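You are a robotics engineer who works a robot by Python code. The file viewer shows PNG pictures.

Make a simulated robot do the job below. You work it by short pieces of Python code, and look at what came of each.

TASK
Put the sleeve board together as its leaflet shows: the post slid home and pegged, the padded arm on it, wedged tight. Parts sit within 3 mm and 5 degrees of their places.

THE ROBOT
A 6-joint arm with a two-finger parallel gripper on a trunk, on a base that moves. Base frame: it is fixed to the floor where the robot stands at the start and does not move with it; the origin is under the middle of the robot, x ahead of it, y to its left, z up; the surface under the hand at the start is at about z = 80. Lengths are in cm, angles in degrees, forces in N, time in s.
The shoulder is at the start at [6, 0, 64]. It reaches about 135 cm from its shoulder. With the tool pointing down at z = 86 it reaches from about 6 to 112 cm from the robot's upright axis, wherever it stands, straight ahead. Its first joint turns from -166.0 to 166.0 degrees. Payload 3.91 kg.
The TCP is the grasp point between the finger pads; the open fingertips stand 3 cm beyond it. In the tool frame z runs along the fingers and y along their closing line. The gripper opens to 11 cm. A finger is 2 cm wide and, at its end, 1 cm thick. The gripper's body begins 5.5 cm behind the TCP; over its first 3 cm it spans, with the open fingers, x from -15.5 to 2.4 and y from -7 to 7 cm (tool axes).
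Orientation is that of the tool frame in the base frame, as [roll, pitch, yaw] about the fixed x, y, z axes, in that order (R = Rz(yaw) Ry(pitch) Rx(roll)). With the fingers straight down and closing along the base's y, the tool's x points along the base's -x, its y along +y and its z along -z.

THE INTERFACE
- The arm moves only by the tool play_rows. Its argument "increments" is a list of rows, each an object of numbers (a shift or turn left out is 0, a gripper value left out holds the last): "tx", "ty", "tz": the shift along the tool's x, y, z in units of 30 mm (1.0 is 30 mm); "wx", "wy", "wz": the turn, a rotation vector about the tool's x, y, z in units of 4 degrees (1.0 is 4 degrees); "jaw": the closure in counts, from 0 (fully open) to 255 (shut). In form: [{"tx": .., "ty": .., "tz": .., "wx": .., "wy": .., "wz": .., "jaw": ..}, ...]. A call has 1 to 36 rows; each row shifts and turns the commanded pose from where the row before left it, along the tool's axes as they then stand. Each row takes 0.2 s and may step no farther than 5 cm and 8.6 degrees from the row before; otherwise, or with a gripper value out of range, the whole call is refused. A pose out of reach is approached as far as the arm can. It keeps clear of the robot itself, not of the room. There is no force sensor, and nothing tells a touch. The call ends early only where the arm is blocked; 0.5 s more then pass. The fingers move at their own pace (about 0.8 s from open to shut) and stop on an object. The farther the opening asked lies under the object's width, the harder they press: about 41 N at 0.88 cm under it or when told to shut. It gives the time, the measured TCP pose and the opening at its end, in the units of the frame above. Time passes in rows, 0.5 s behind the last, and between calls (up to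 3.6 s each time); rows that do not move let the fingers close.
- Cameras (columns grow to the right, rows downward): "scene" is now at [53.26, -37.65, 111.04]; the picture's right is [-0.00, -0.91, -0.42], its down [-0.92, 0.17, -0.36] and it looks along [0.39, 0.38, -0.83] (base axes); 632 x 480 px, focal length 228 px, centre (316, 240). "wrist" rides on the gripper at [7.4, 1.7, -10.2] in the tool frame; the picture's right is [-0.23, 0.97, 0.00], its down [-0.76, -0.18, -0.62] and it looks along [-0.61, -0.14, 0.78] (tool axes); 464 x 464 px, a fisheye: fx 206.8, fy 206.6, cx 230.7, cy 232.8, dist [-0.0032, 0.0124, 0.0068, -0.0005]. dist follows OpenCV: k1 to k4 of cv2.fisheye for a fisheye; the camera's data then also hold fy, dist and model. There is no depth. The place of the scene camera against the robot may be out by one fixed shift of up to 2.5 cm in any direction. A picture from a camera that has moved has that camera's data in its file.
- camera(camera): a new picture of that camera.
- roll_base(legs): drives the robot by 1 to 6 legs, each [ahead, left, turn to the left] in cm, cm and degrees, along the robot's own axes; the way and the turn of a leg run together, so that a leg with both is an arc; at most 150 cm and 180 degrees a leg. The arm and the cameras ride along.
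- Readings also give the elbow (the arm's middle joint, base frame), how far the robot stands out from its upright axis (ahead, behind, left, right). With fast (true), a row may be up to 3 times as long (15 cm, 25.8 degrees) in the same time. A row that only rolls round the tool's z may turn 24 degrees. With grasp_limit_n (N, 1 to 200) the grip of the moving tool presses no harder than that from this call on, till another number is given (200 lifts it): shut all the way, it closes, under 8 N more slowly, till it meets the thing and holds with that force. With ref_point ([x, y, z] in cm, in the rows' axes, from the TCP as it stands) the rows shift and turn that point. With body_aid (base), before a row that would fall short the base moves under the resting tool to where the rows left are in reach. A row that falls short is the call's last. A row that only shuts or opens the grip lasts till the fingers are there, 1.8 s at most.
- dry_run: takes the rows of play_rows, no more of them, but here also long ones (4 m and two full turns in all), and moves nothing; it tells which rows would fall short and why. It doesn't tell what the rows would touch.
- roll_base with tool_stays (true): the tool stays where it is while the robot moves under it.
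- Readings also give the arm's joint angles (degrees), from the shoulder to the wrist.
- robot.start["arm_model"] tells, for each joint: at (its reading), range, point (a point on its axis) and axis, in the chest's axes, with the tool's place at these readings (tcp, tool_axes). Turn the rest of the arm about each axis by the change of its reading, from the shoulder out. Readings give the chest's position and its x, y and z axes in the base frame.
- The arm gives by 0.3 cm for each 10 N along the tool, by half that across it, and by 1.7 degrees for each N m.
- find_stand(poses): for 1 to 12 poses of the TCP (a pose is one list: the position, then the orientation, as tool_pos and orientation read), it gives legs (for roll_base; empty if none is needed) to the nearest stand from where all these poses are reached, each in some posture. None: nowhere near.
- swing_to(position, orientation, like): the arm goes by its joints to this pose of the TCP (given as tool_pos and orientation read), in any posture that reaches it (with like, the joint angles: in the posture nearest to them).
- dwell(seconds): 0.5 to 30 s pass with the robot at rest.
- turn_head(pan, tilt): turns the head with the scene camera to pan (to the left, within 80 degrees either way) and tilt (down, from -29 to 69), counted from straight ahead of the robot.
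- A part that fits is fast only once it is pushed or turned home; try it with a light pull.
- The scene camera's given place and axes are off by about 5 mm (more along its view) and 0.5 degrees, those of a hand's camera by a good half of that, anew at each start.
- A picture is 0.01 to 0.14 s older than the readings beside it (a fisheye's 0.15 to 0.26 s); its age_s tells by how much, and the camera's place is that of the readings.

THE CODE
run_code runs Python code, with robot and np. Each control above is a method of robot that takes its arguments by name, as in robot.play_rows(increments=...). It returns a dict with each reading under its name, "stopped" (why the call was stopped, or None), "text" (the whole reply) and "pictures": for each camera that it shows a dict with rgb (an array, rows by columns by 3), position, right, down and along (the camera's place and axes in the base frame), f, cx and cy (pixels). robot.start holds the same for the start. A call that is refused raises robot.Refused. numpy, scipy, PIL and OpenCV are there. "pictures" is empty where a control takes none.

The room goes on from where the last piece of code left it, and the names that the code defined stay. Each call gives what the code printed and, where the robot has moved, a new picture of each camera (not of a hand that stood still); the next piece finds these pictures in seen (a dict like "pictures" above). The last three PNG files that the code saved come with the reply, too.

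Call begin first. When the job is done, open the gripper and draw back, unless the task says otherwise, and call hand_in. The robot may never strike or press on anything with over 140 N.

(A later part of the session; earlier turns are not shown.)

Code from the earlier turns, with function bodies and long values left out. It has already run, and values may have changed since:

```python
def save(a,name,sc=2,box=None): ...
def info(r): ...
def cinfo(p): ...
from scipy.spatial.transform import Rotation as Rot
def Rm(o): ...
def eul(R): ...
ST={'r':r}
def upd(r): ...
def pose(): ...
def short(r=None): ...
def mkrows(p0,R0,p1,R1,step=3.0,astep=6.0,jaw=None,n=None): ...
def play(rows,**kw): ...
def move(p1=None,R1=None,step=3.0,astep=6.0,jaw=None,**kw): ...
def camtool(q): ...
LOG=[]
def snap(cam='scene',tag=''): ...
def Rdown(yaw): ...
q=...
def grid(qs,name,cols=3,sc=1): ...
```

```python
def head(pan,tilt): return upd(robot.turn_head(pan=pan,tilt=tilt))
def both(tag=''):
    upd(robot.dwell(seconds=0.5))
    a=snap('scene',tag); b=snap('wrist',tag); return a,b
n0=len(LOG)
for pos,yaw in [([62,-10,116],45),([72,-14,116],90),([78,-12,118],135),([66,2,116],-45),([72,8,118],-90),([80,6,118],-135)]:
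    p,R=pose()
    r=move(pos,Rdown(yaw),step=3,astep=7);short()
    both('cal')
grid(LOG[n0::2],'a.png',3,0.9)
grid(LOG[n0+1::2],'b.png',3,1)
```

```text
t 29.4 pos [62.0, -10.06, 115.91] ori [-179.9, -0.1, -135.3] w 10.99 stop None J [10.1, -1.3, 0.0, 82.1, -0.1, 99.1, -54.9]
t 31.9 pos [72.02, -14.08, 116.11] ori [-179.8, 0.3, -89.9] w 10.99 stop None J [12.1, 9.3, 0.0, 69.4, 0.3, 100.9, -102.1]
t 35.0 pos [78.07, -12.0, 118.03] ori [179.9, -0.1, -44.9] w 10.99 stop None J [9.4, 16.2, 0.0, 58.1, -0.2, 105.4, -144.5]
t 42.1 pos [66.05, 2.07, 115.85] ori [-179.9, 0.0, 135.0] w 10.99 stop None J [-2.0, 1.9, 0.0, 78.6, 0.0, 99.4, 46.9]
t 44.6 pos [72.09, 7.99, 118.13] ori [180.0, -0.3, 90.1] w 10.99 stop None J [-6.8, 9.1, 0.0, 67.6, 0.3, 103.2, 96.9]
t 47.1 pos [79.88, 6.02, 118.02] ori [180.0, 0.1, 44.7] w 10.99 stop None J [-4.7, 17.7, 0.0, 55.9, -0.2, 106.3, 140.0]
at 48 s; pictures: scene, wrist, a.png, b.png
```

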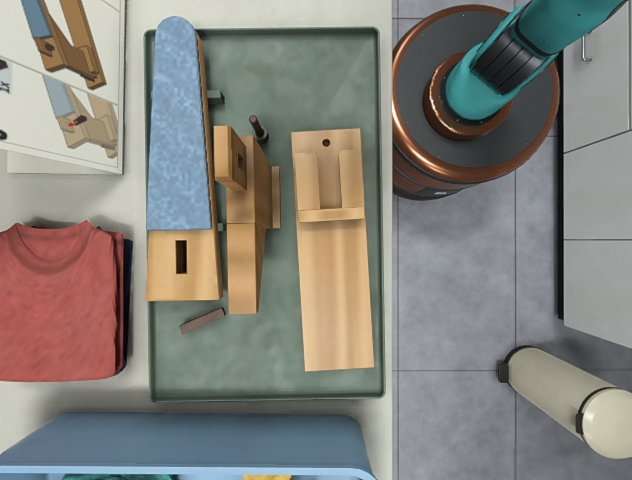

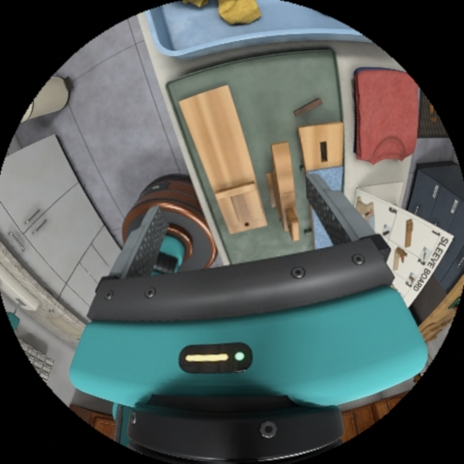

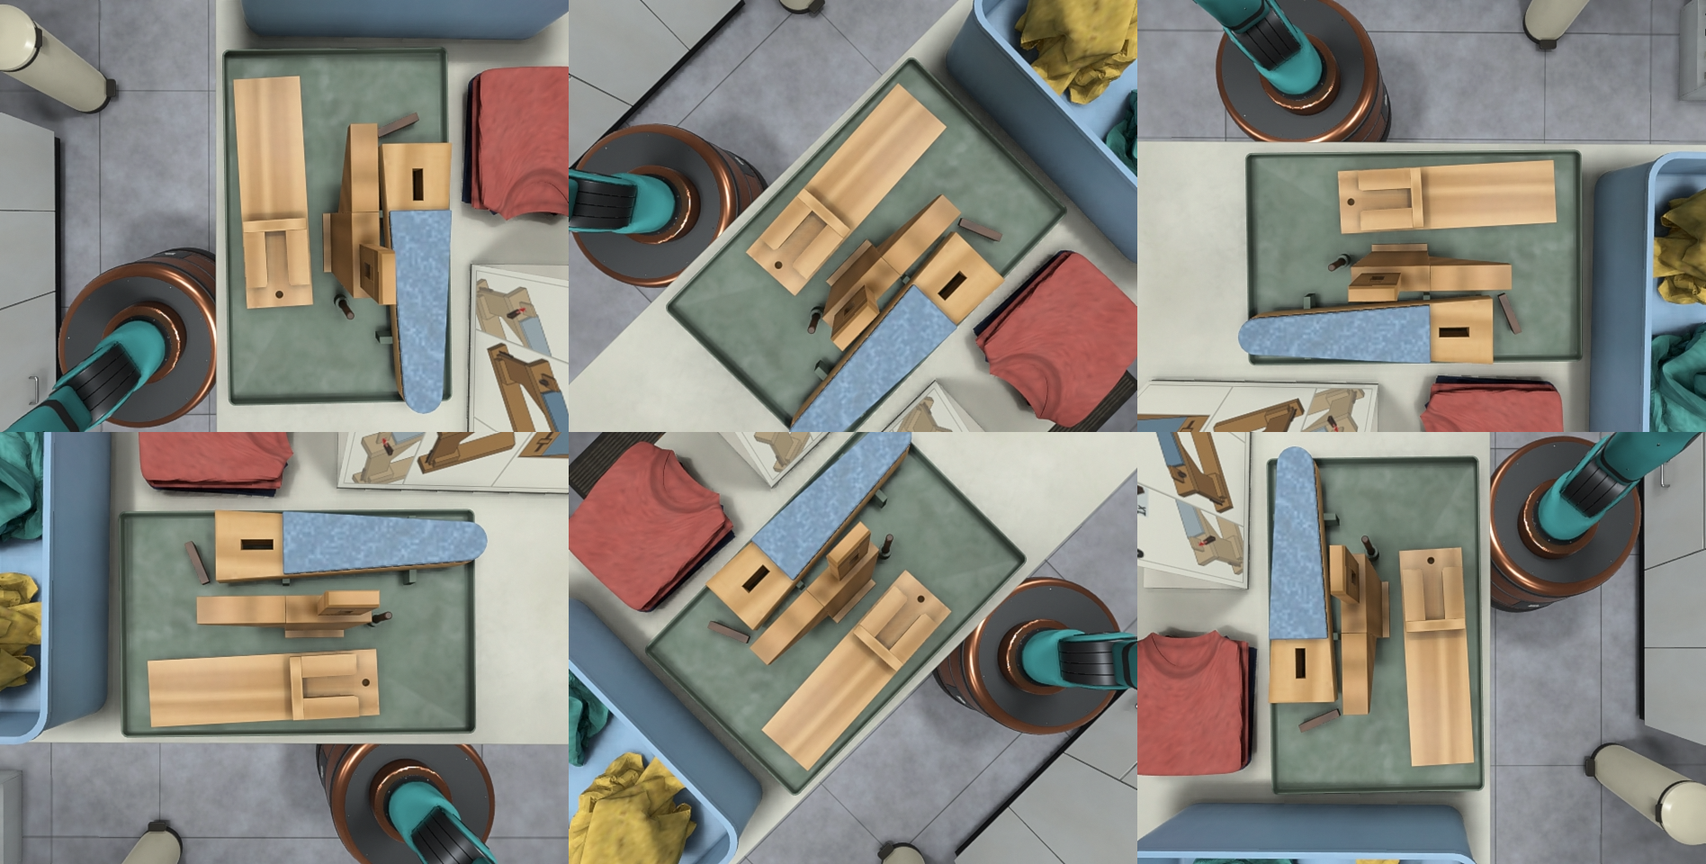

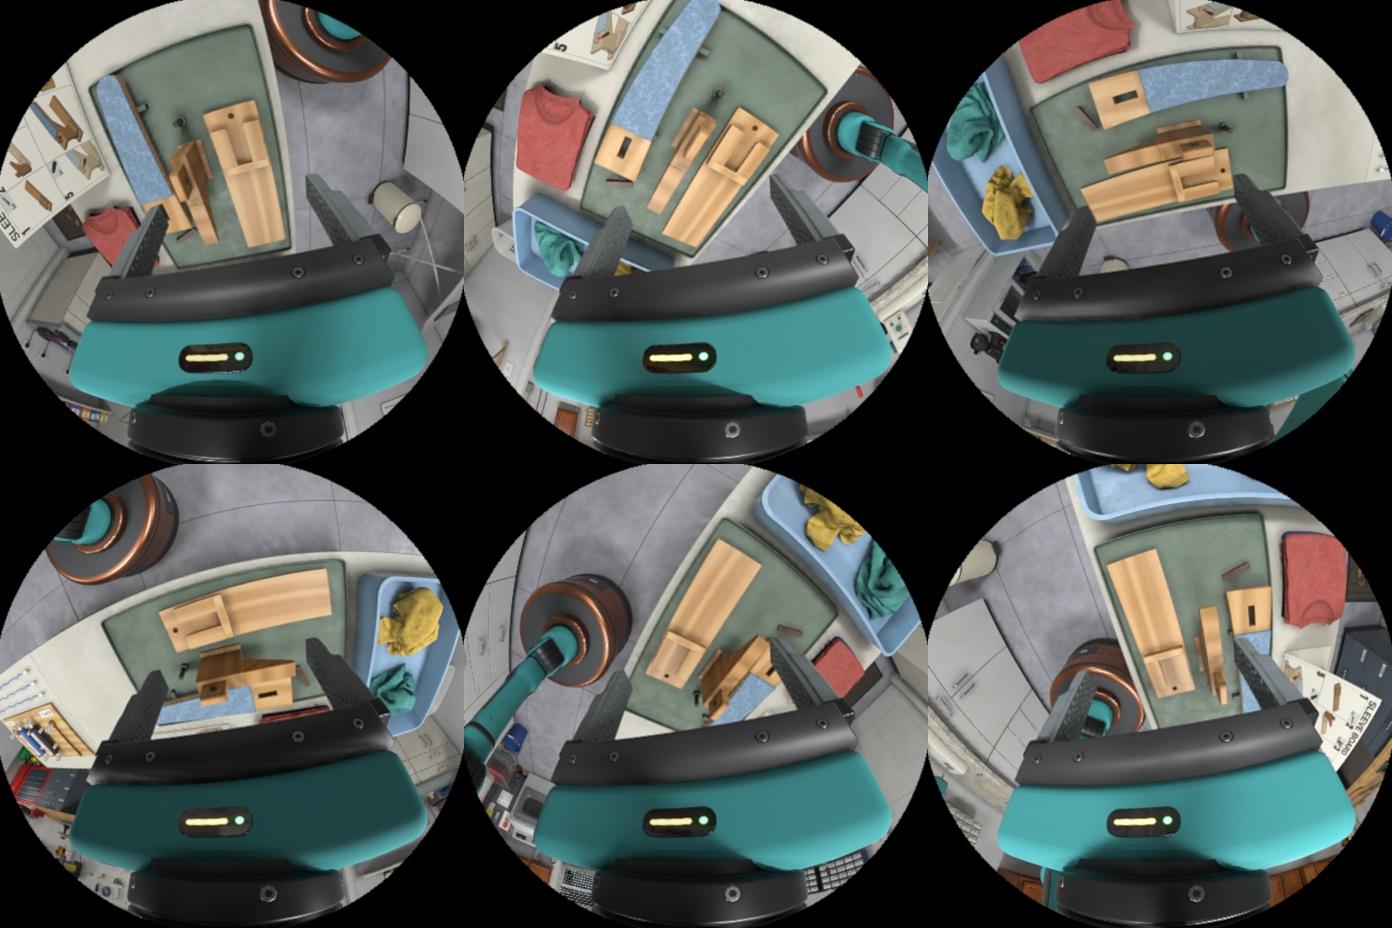

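```python
EA=np.array([1,1,0])/2**.5; EB=np.array([-1,1,0])/2**.5; EZ=np.array([0,0,1.])
MT=np.c_[EA,EB,EZ]
def W(a,b,z): return MT@np.array([a,b,z],float)
def Tb(p): return MT.T@np.array(p,float)
def Rlean(yaw,lean): # fingers lean toward the head side (direction yaw) by lean degrees
    return Rdown(yaw)@Rot.from_euler('y',-lean,degrees=True).as_matrix()
print(Rlean(0,30)[:,2], Tb(pose()[0]))
n0=len(LOG)
r=move(W(50,-40,116),Rdown(-45),astep=7);short()
for pos,yaw,lean,hd in [(W(50,-35,106),-45,35,(0,0)),(W(22,-48,108),0,35,(0,0)),(W(18,-52,102),45,35,(0,0)),(W(18,-48,95),45,35,(0,-15))]:
    r=move(pos,Rlean(yaw,lean),step=3,astep=7);short()
    head(*hd)
    both('cal')
grid(LOG[n0::2],'a.png',2,1.4)
grid(LOG[n0+1::2],'b.png',2,1.4)
```

```text
[ 0.5        0.        -0.8660254] [ 60.74754357 -52.24812006 118.        ]
t 50.8 pos [63.8, 7.06, 116.06] ori [179.7, 0.3, 135.3] w 10.99 stop None J [-7.0, -0.2, 0.0, 80.8, -0.1, 98.9, 51.7]
t 52.4 pos [59.99, 10.58, 105.97] ori [180.0, 35.0, 134.9] w 10.99 stop None J [-22.6, -10.0, 0.0, 105.0, -33.7, 73.1, 74.4]
t 56.7 pos [49.58, -18.41, 108.11] ori [180.0, 34.8, -179.9] w 10.99 stop None J [30.2, -22.2, 0.0, 112.5, 19.6, 60.1, -35.7]
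t 60.9 pos [49.49, -23.94, 102.15] ori [-179.9, 35.0, -134.9] w 10.99 stop None J [42.7, -11.4, 0.0, 110.5, 35.5, 81.1, -93.5]
t 63.6 pos [46.8, -21.44, 94.88] ori [-179.7, 34.9, -134.8] w 10.99 stop None J [42.6, -14.2, 0.0, 120.5, 36.4, 75.2, -97.8]
at 65 s; pictures: scene, wrist, a.png, b.png
```

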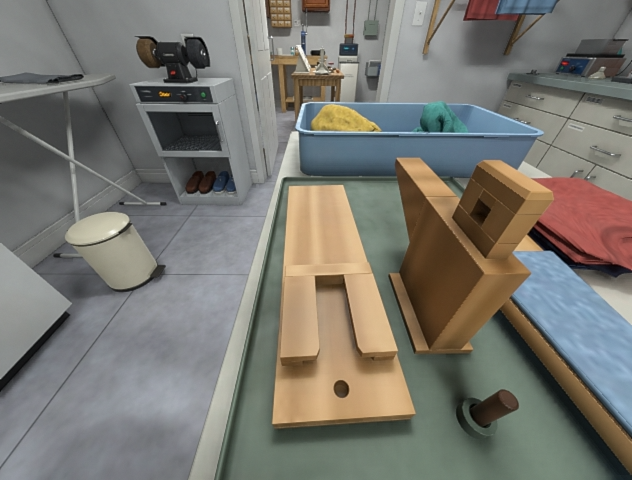

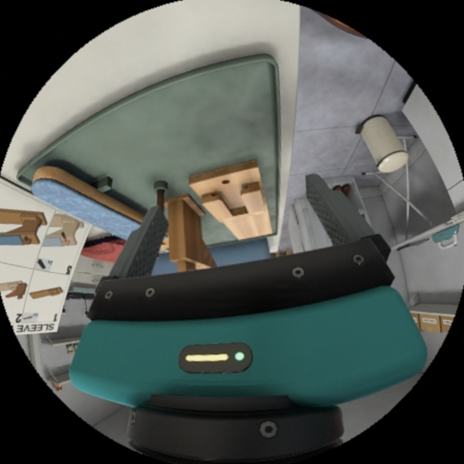

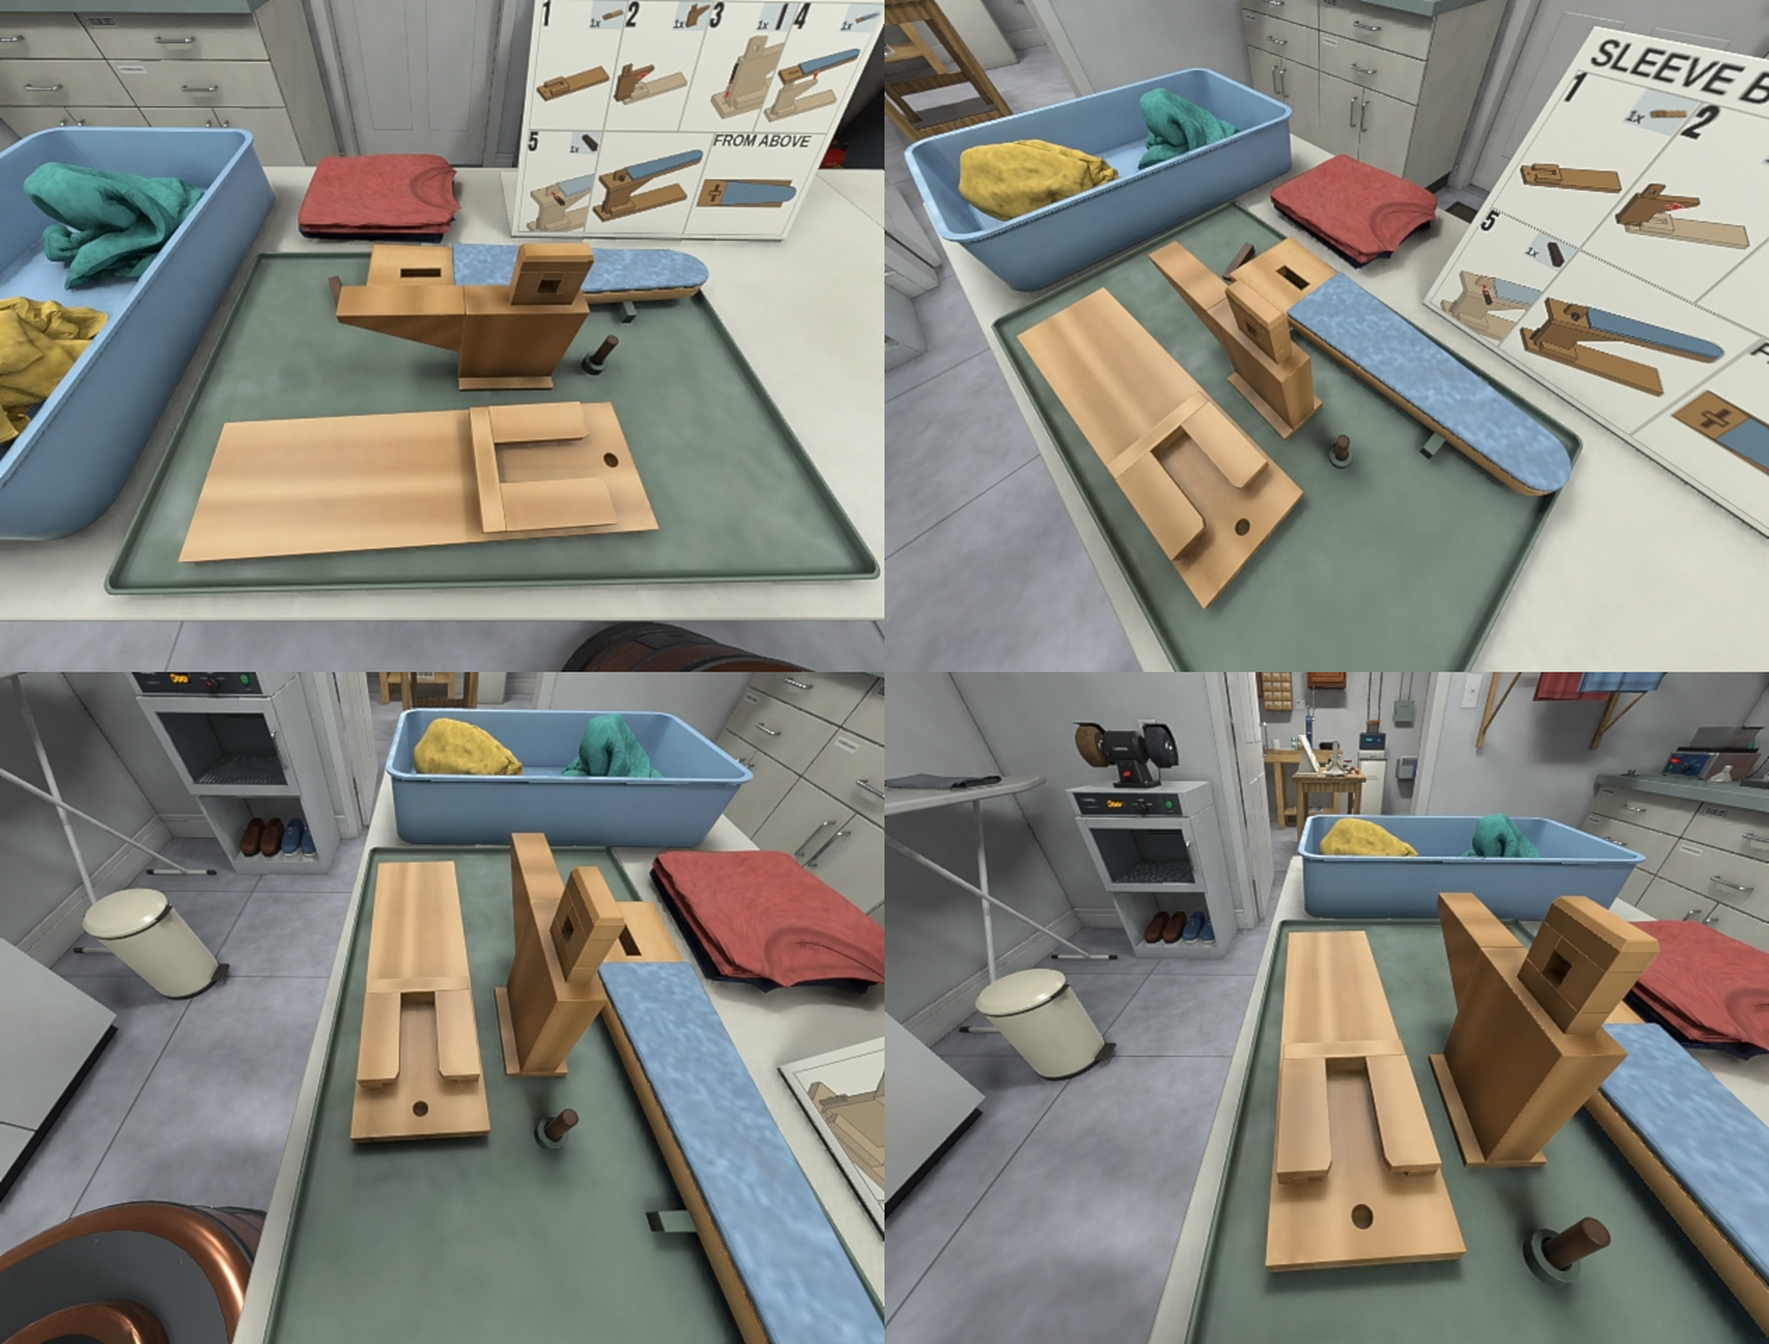

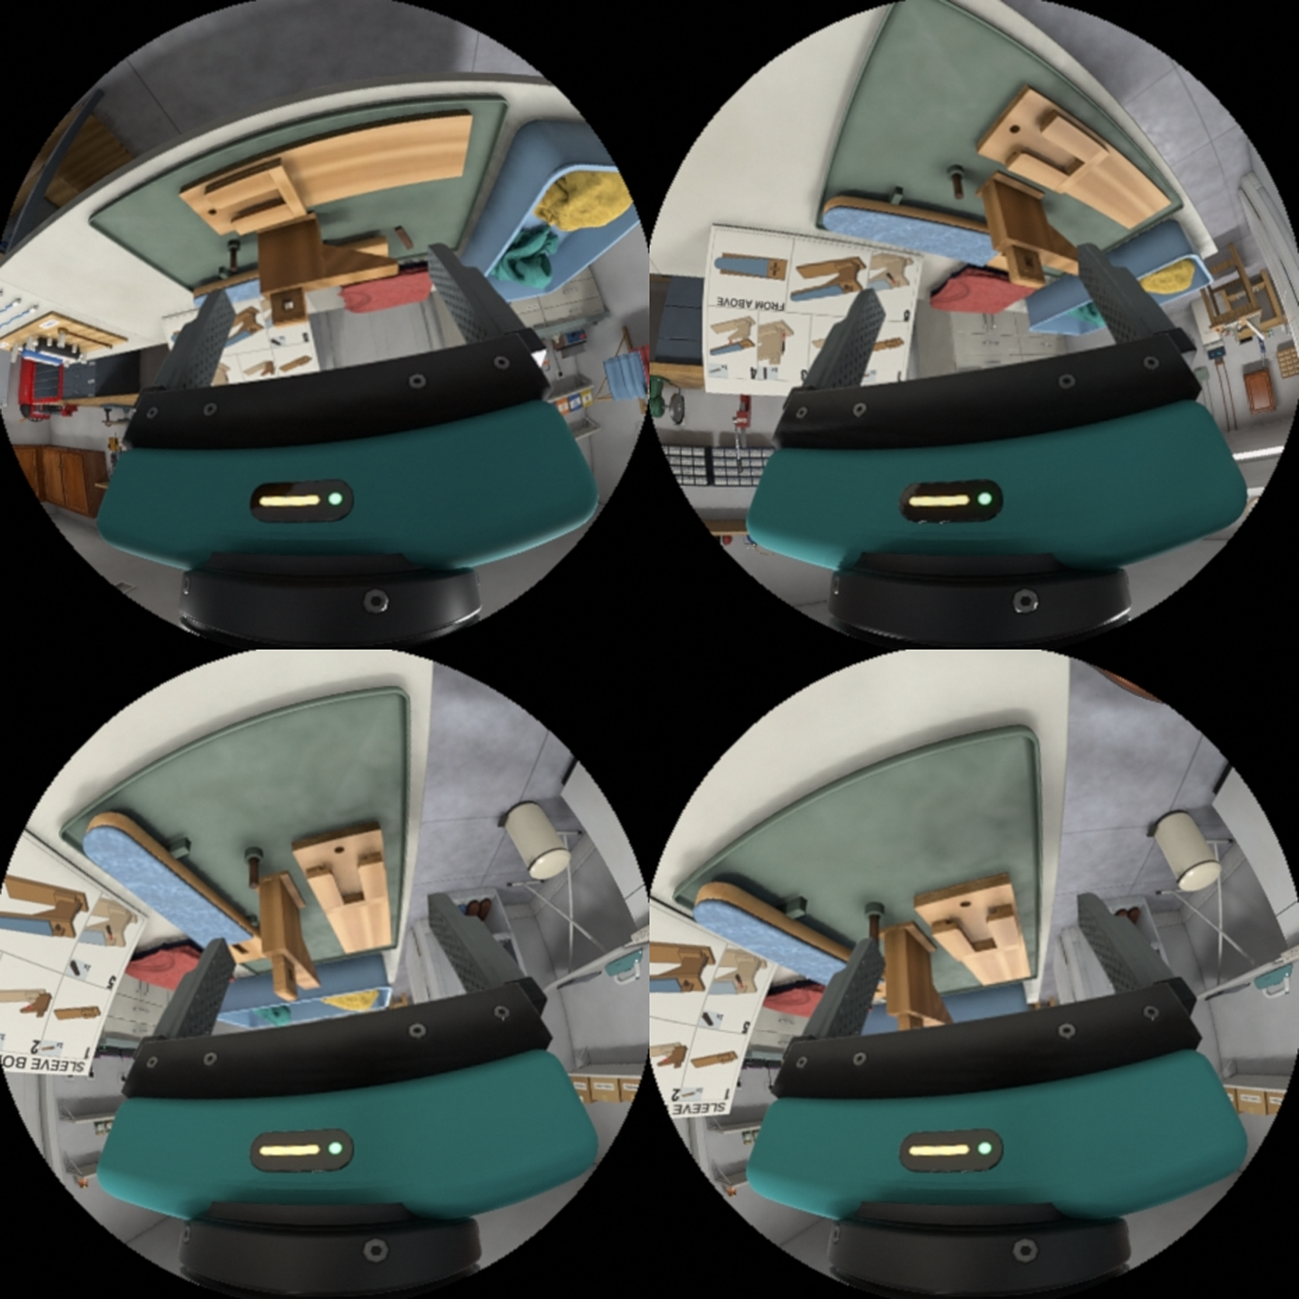

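```python
n0=len(LOG)
r=move(W(20,-48,95),Rdown(135),step=3,astep=7);short()
head(-60,0)
both('cal')
r=move(W(20,-48,87.0),Rdown(135),step=2);short()
both('cal')
save(LOG[-2]['rgb'],'a.png',2.5)
save(LOG[-1]['rgb'],'b.png',2.5)
print(Tb(LOG[-2]['position']))
```

```text
t 68.6 pos [48.03, -19.57, 95.0] ori [180.0, 0.2, -44.9] w 10.99 stop None J [25.1, -12.4, 0.0, 114.8, 0.0, 77.6, -160.1]
t 72.3 pos [48.2, -19.91, 87.05] ori [180.0, 0.2, -45.0] w 10.99 stop None J [25.4, -10.5, 0.0, 121.7, -0.1, 68.8, -160.3]
[ 30.19345956 -37.16553242  94.07      ]
at 73 s; pictures: scene, wrist, a.png, b.png
```

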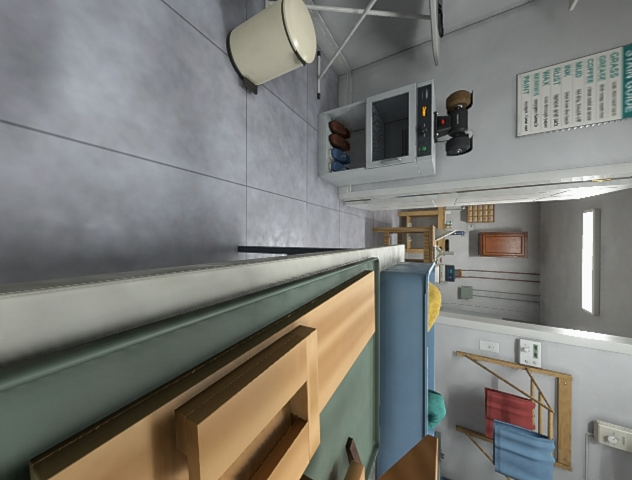

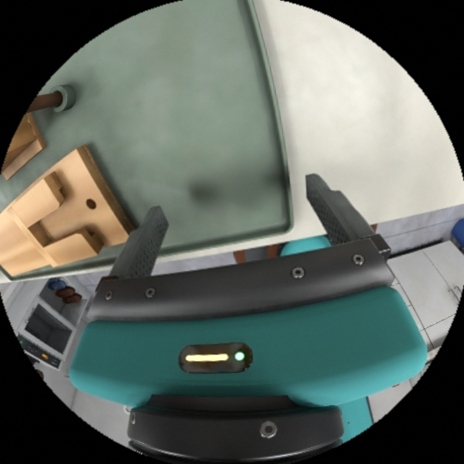

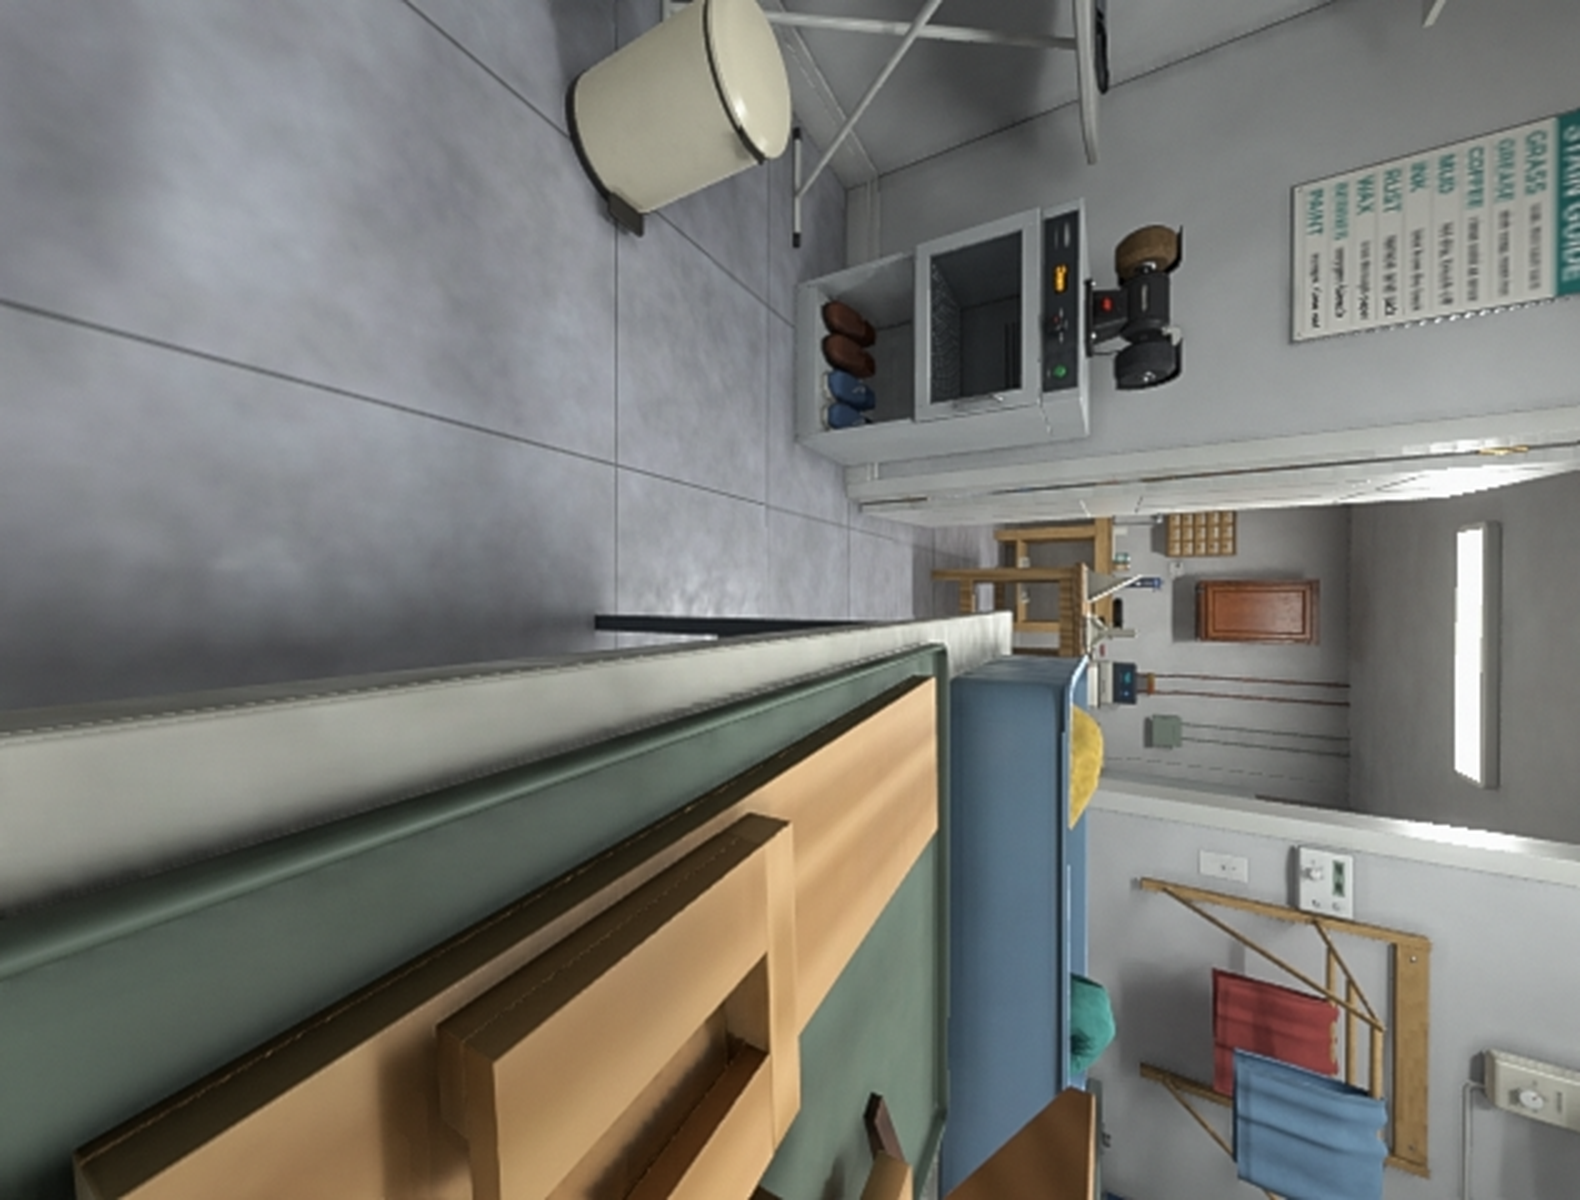

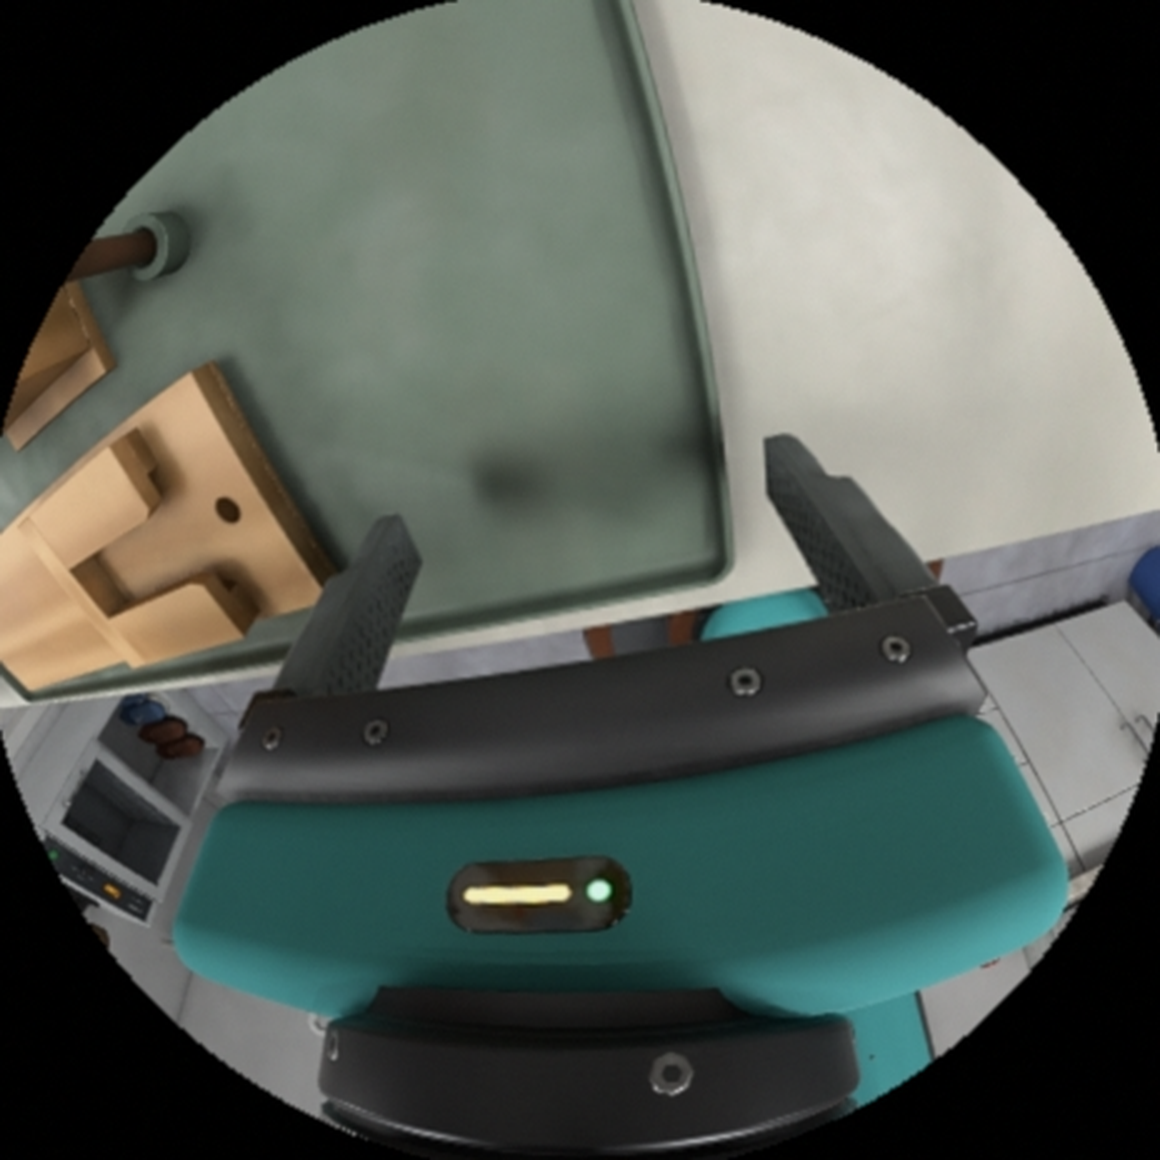

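```python
r=move(W(20,-48,90),Rdown(135),step=2)
r=move(W(10,-59,88),Rdown(135),step=2);short()
both('cal')
save(np.rot90(LOG[-2]['rgb']),'a.png',3,(60,200,480,560))
r=move(W(10,-59,106),Rdown(135),step=3);short()
head(0,0)
r=move(W(10,-60,106),Rdown(-45)@Rot.from_euler('z',-1,degrees=True).as_matrix(),step=3,astep=8);short()
r=move(W(14,-66,100),Rlean(-45,45),step=3,astep=8);short()
head(0,-20)
both('cal')
save(LOG[-2]['rgb'],'b.png',2.5)
```

```text
t 75.8 pos [48.75, -33.85, 88.18] ori [179.8, 0.3, -45.5] w 10.99 stop None J [38.3, -3.2, 0.0, 113.4, -0.2, 69.8, -172.7]
t 78.0 pos [48.76, -34.2, 105.12] ori [179.7, -0.5, -46.1] w 10.99 stop None J [38.6, -4.9, 0.0, 97.4, -0.3, 87.1, -172.6]
t 84.9 pos [49.74, -35.26, 105.91] ori [179.8, 0.0, 136.0] w 10.99 stop None J [39.1, -3.5, 0.0, 94.9, 0.2, 88.5, 4.7]
t 86.7 pos [56.41, -36.81, 99.97] ori [-179.4, 44.9, 135.4] w 10.99 stop None J [33.4, -10.5, 0.0, 114.3, -15.6, 32.9, 21.2]
at 88 s; pictures: scene, wrist, a.png, b.png
```

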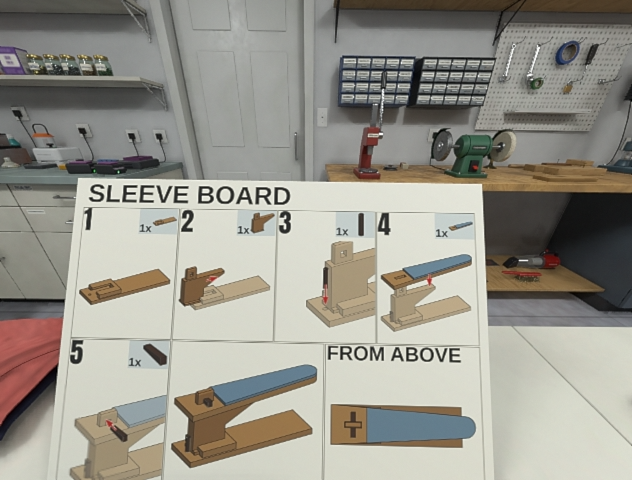

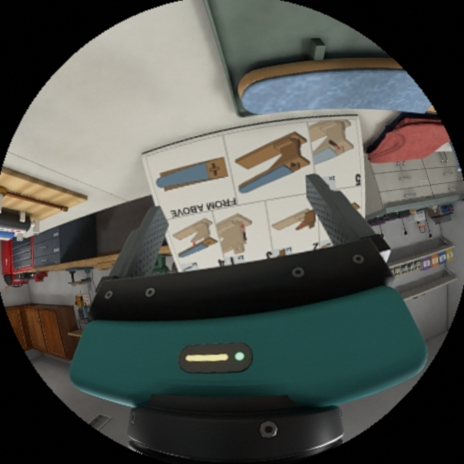

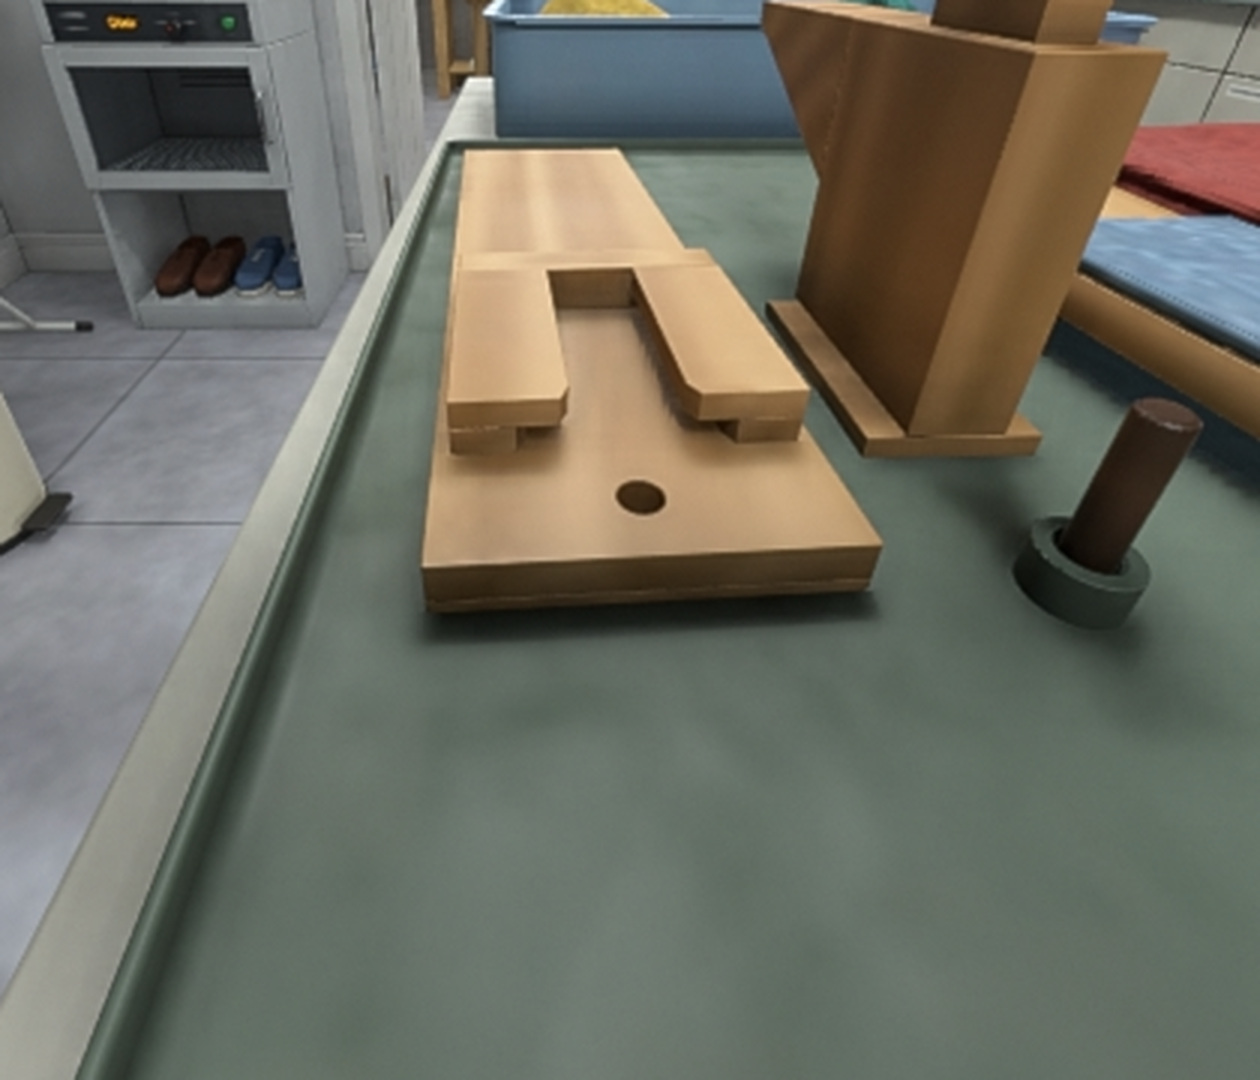

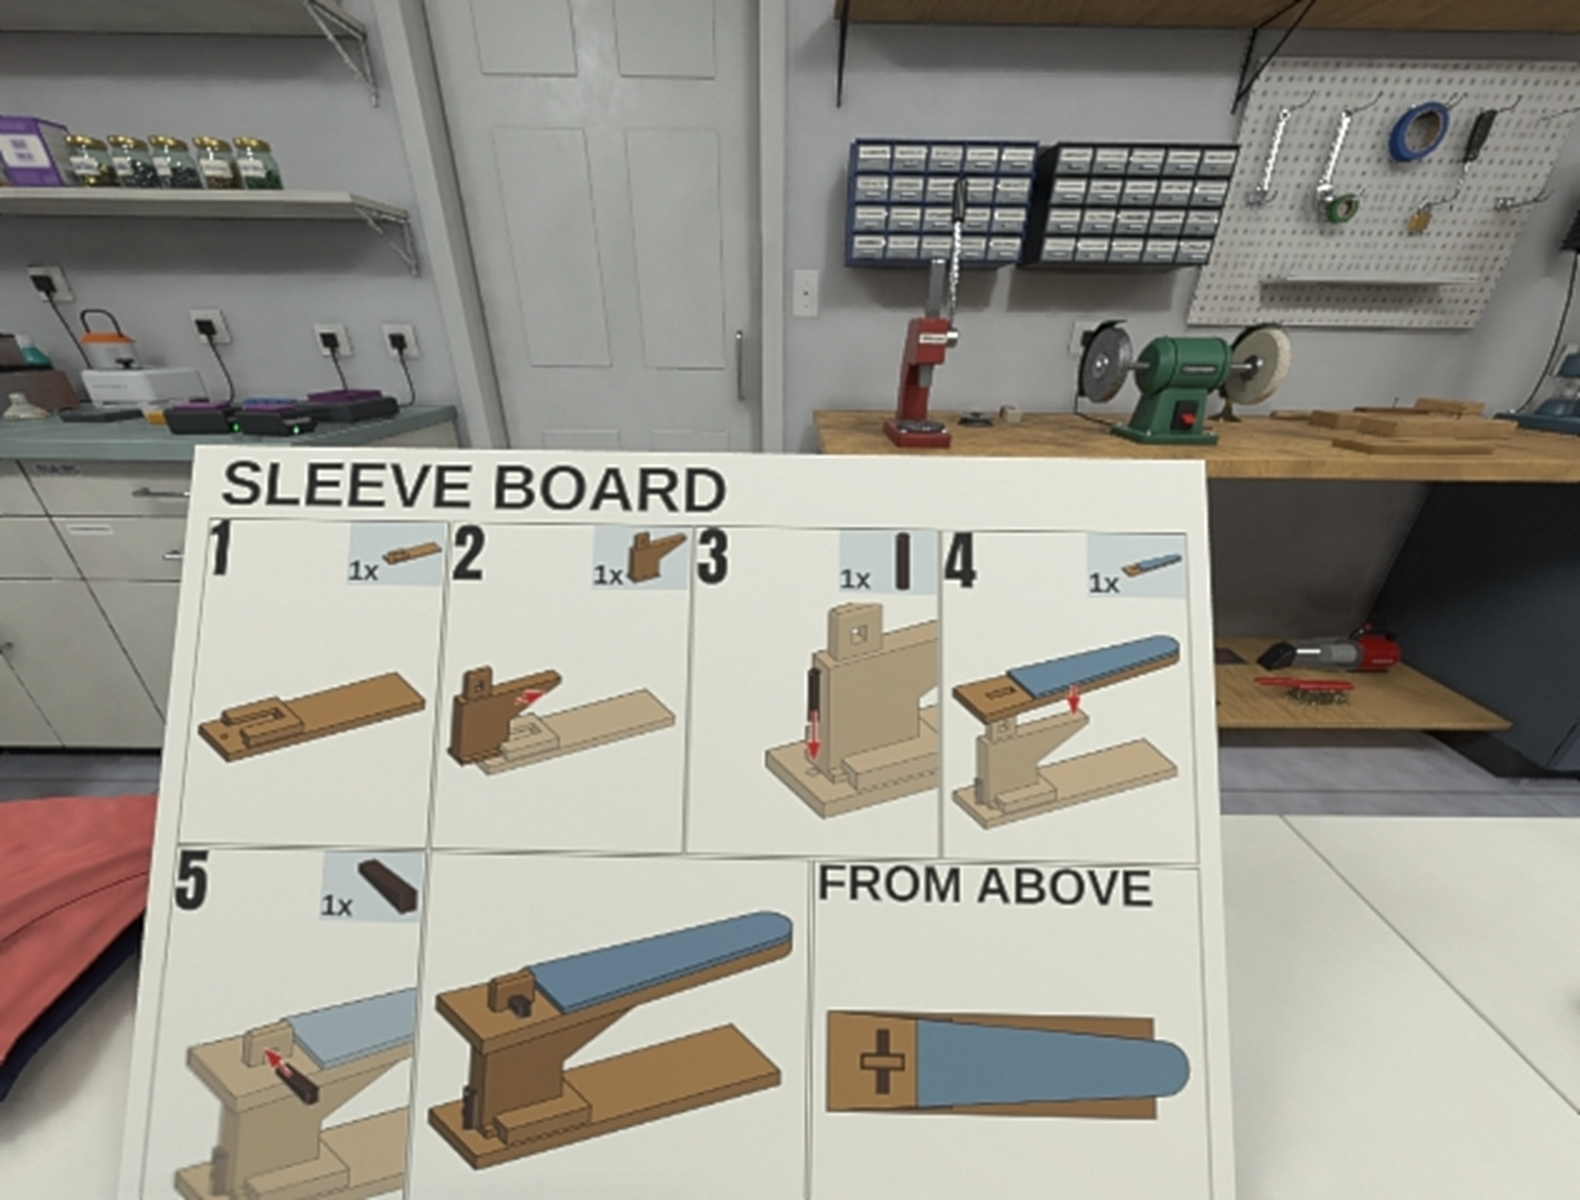

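```python
save(LOG[-2]['rgb'],'c.png',6,(50,335,330,480))
r=move(W(16,-58,112),Rlean(-45,30),step=3,astep=8);short()
head(0,0)
r=move(W(30,-58,114),Rdown(-45),step=3,astep=8);short()
n0=len(LOG)
r=move(W(62,-56,112),Rdown(-45),step=4,astep=8);short()
r=move(W(68,-56,100),Rdown(-45),step=3,astep=8);short()
both('cal')
save(LOG[-2]['rgb'],'a.png',2.5)
```

```text
t 90.0 pos [52.42, -29.66, 112.05] ori [-179.8, 30.0, 135.1] w 10.99 stop None J [29.9, -13.8, 0.0, 101.0, -8.4, 63.8, 16.9]
t 92.7 pos [61.92, -20.03, 114.15] ori [180.0, 0.1, 134.8] w 10.99 stop None J [19.6, 0.8, 0.0, 81.8, 0.0, 97.3, 25.6]
t 96.0 pos [83.59, 4.4, 111.96] ori [179.8, 0.1, 135.3] w 10.99 stop None J [-3.3, 19.4, 0.0, 60.1, 0.1, 100.0, 48.0]
t 97.4 pos [87.56, 8.54, 100.0] ori [-179.9, -0.2, 134.9] w 10.99 stop None J [-6.0, 22.2, 0.0, 68.6, 0.0, 89.1, 51.2]
at 98 s; pictures: scene, wrist, c.png, a.png
```

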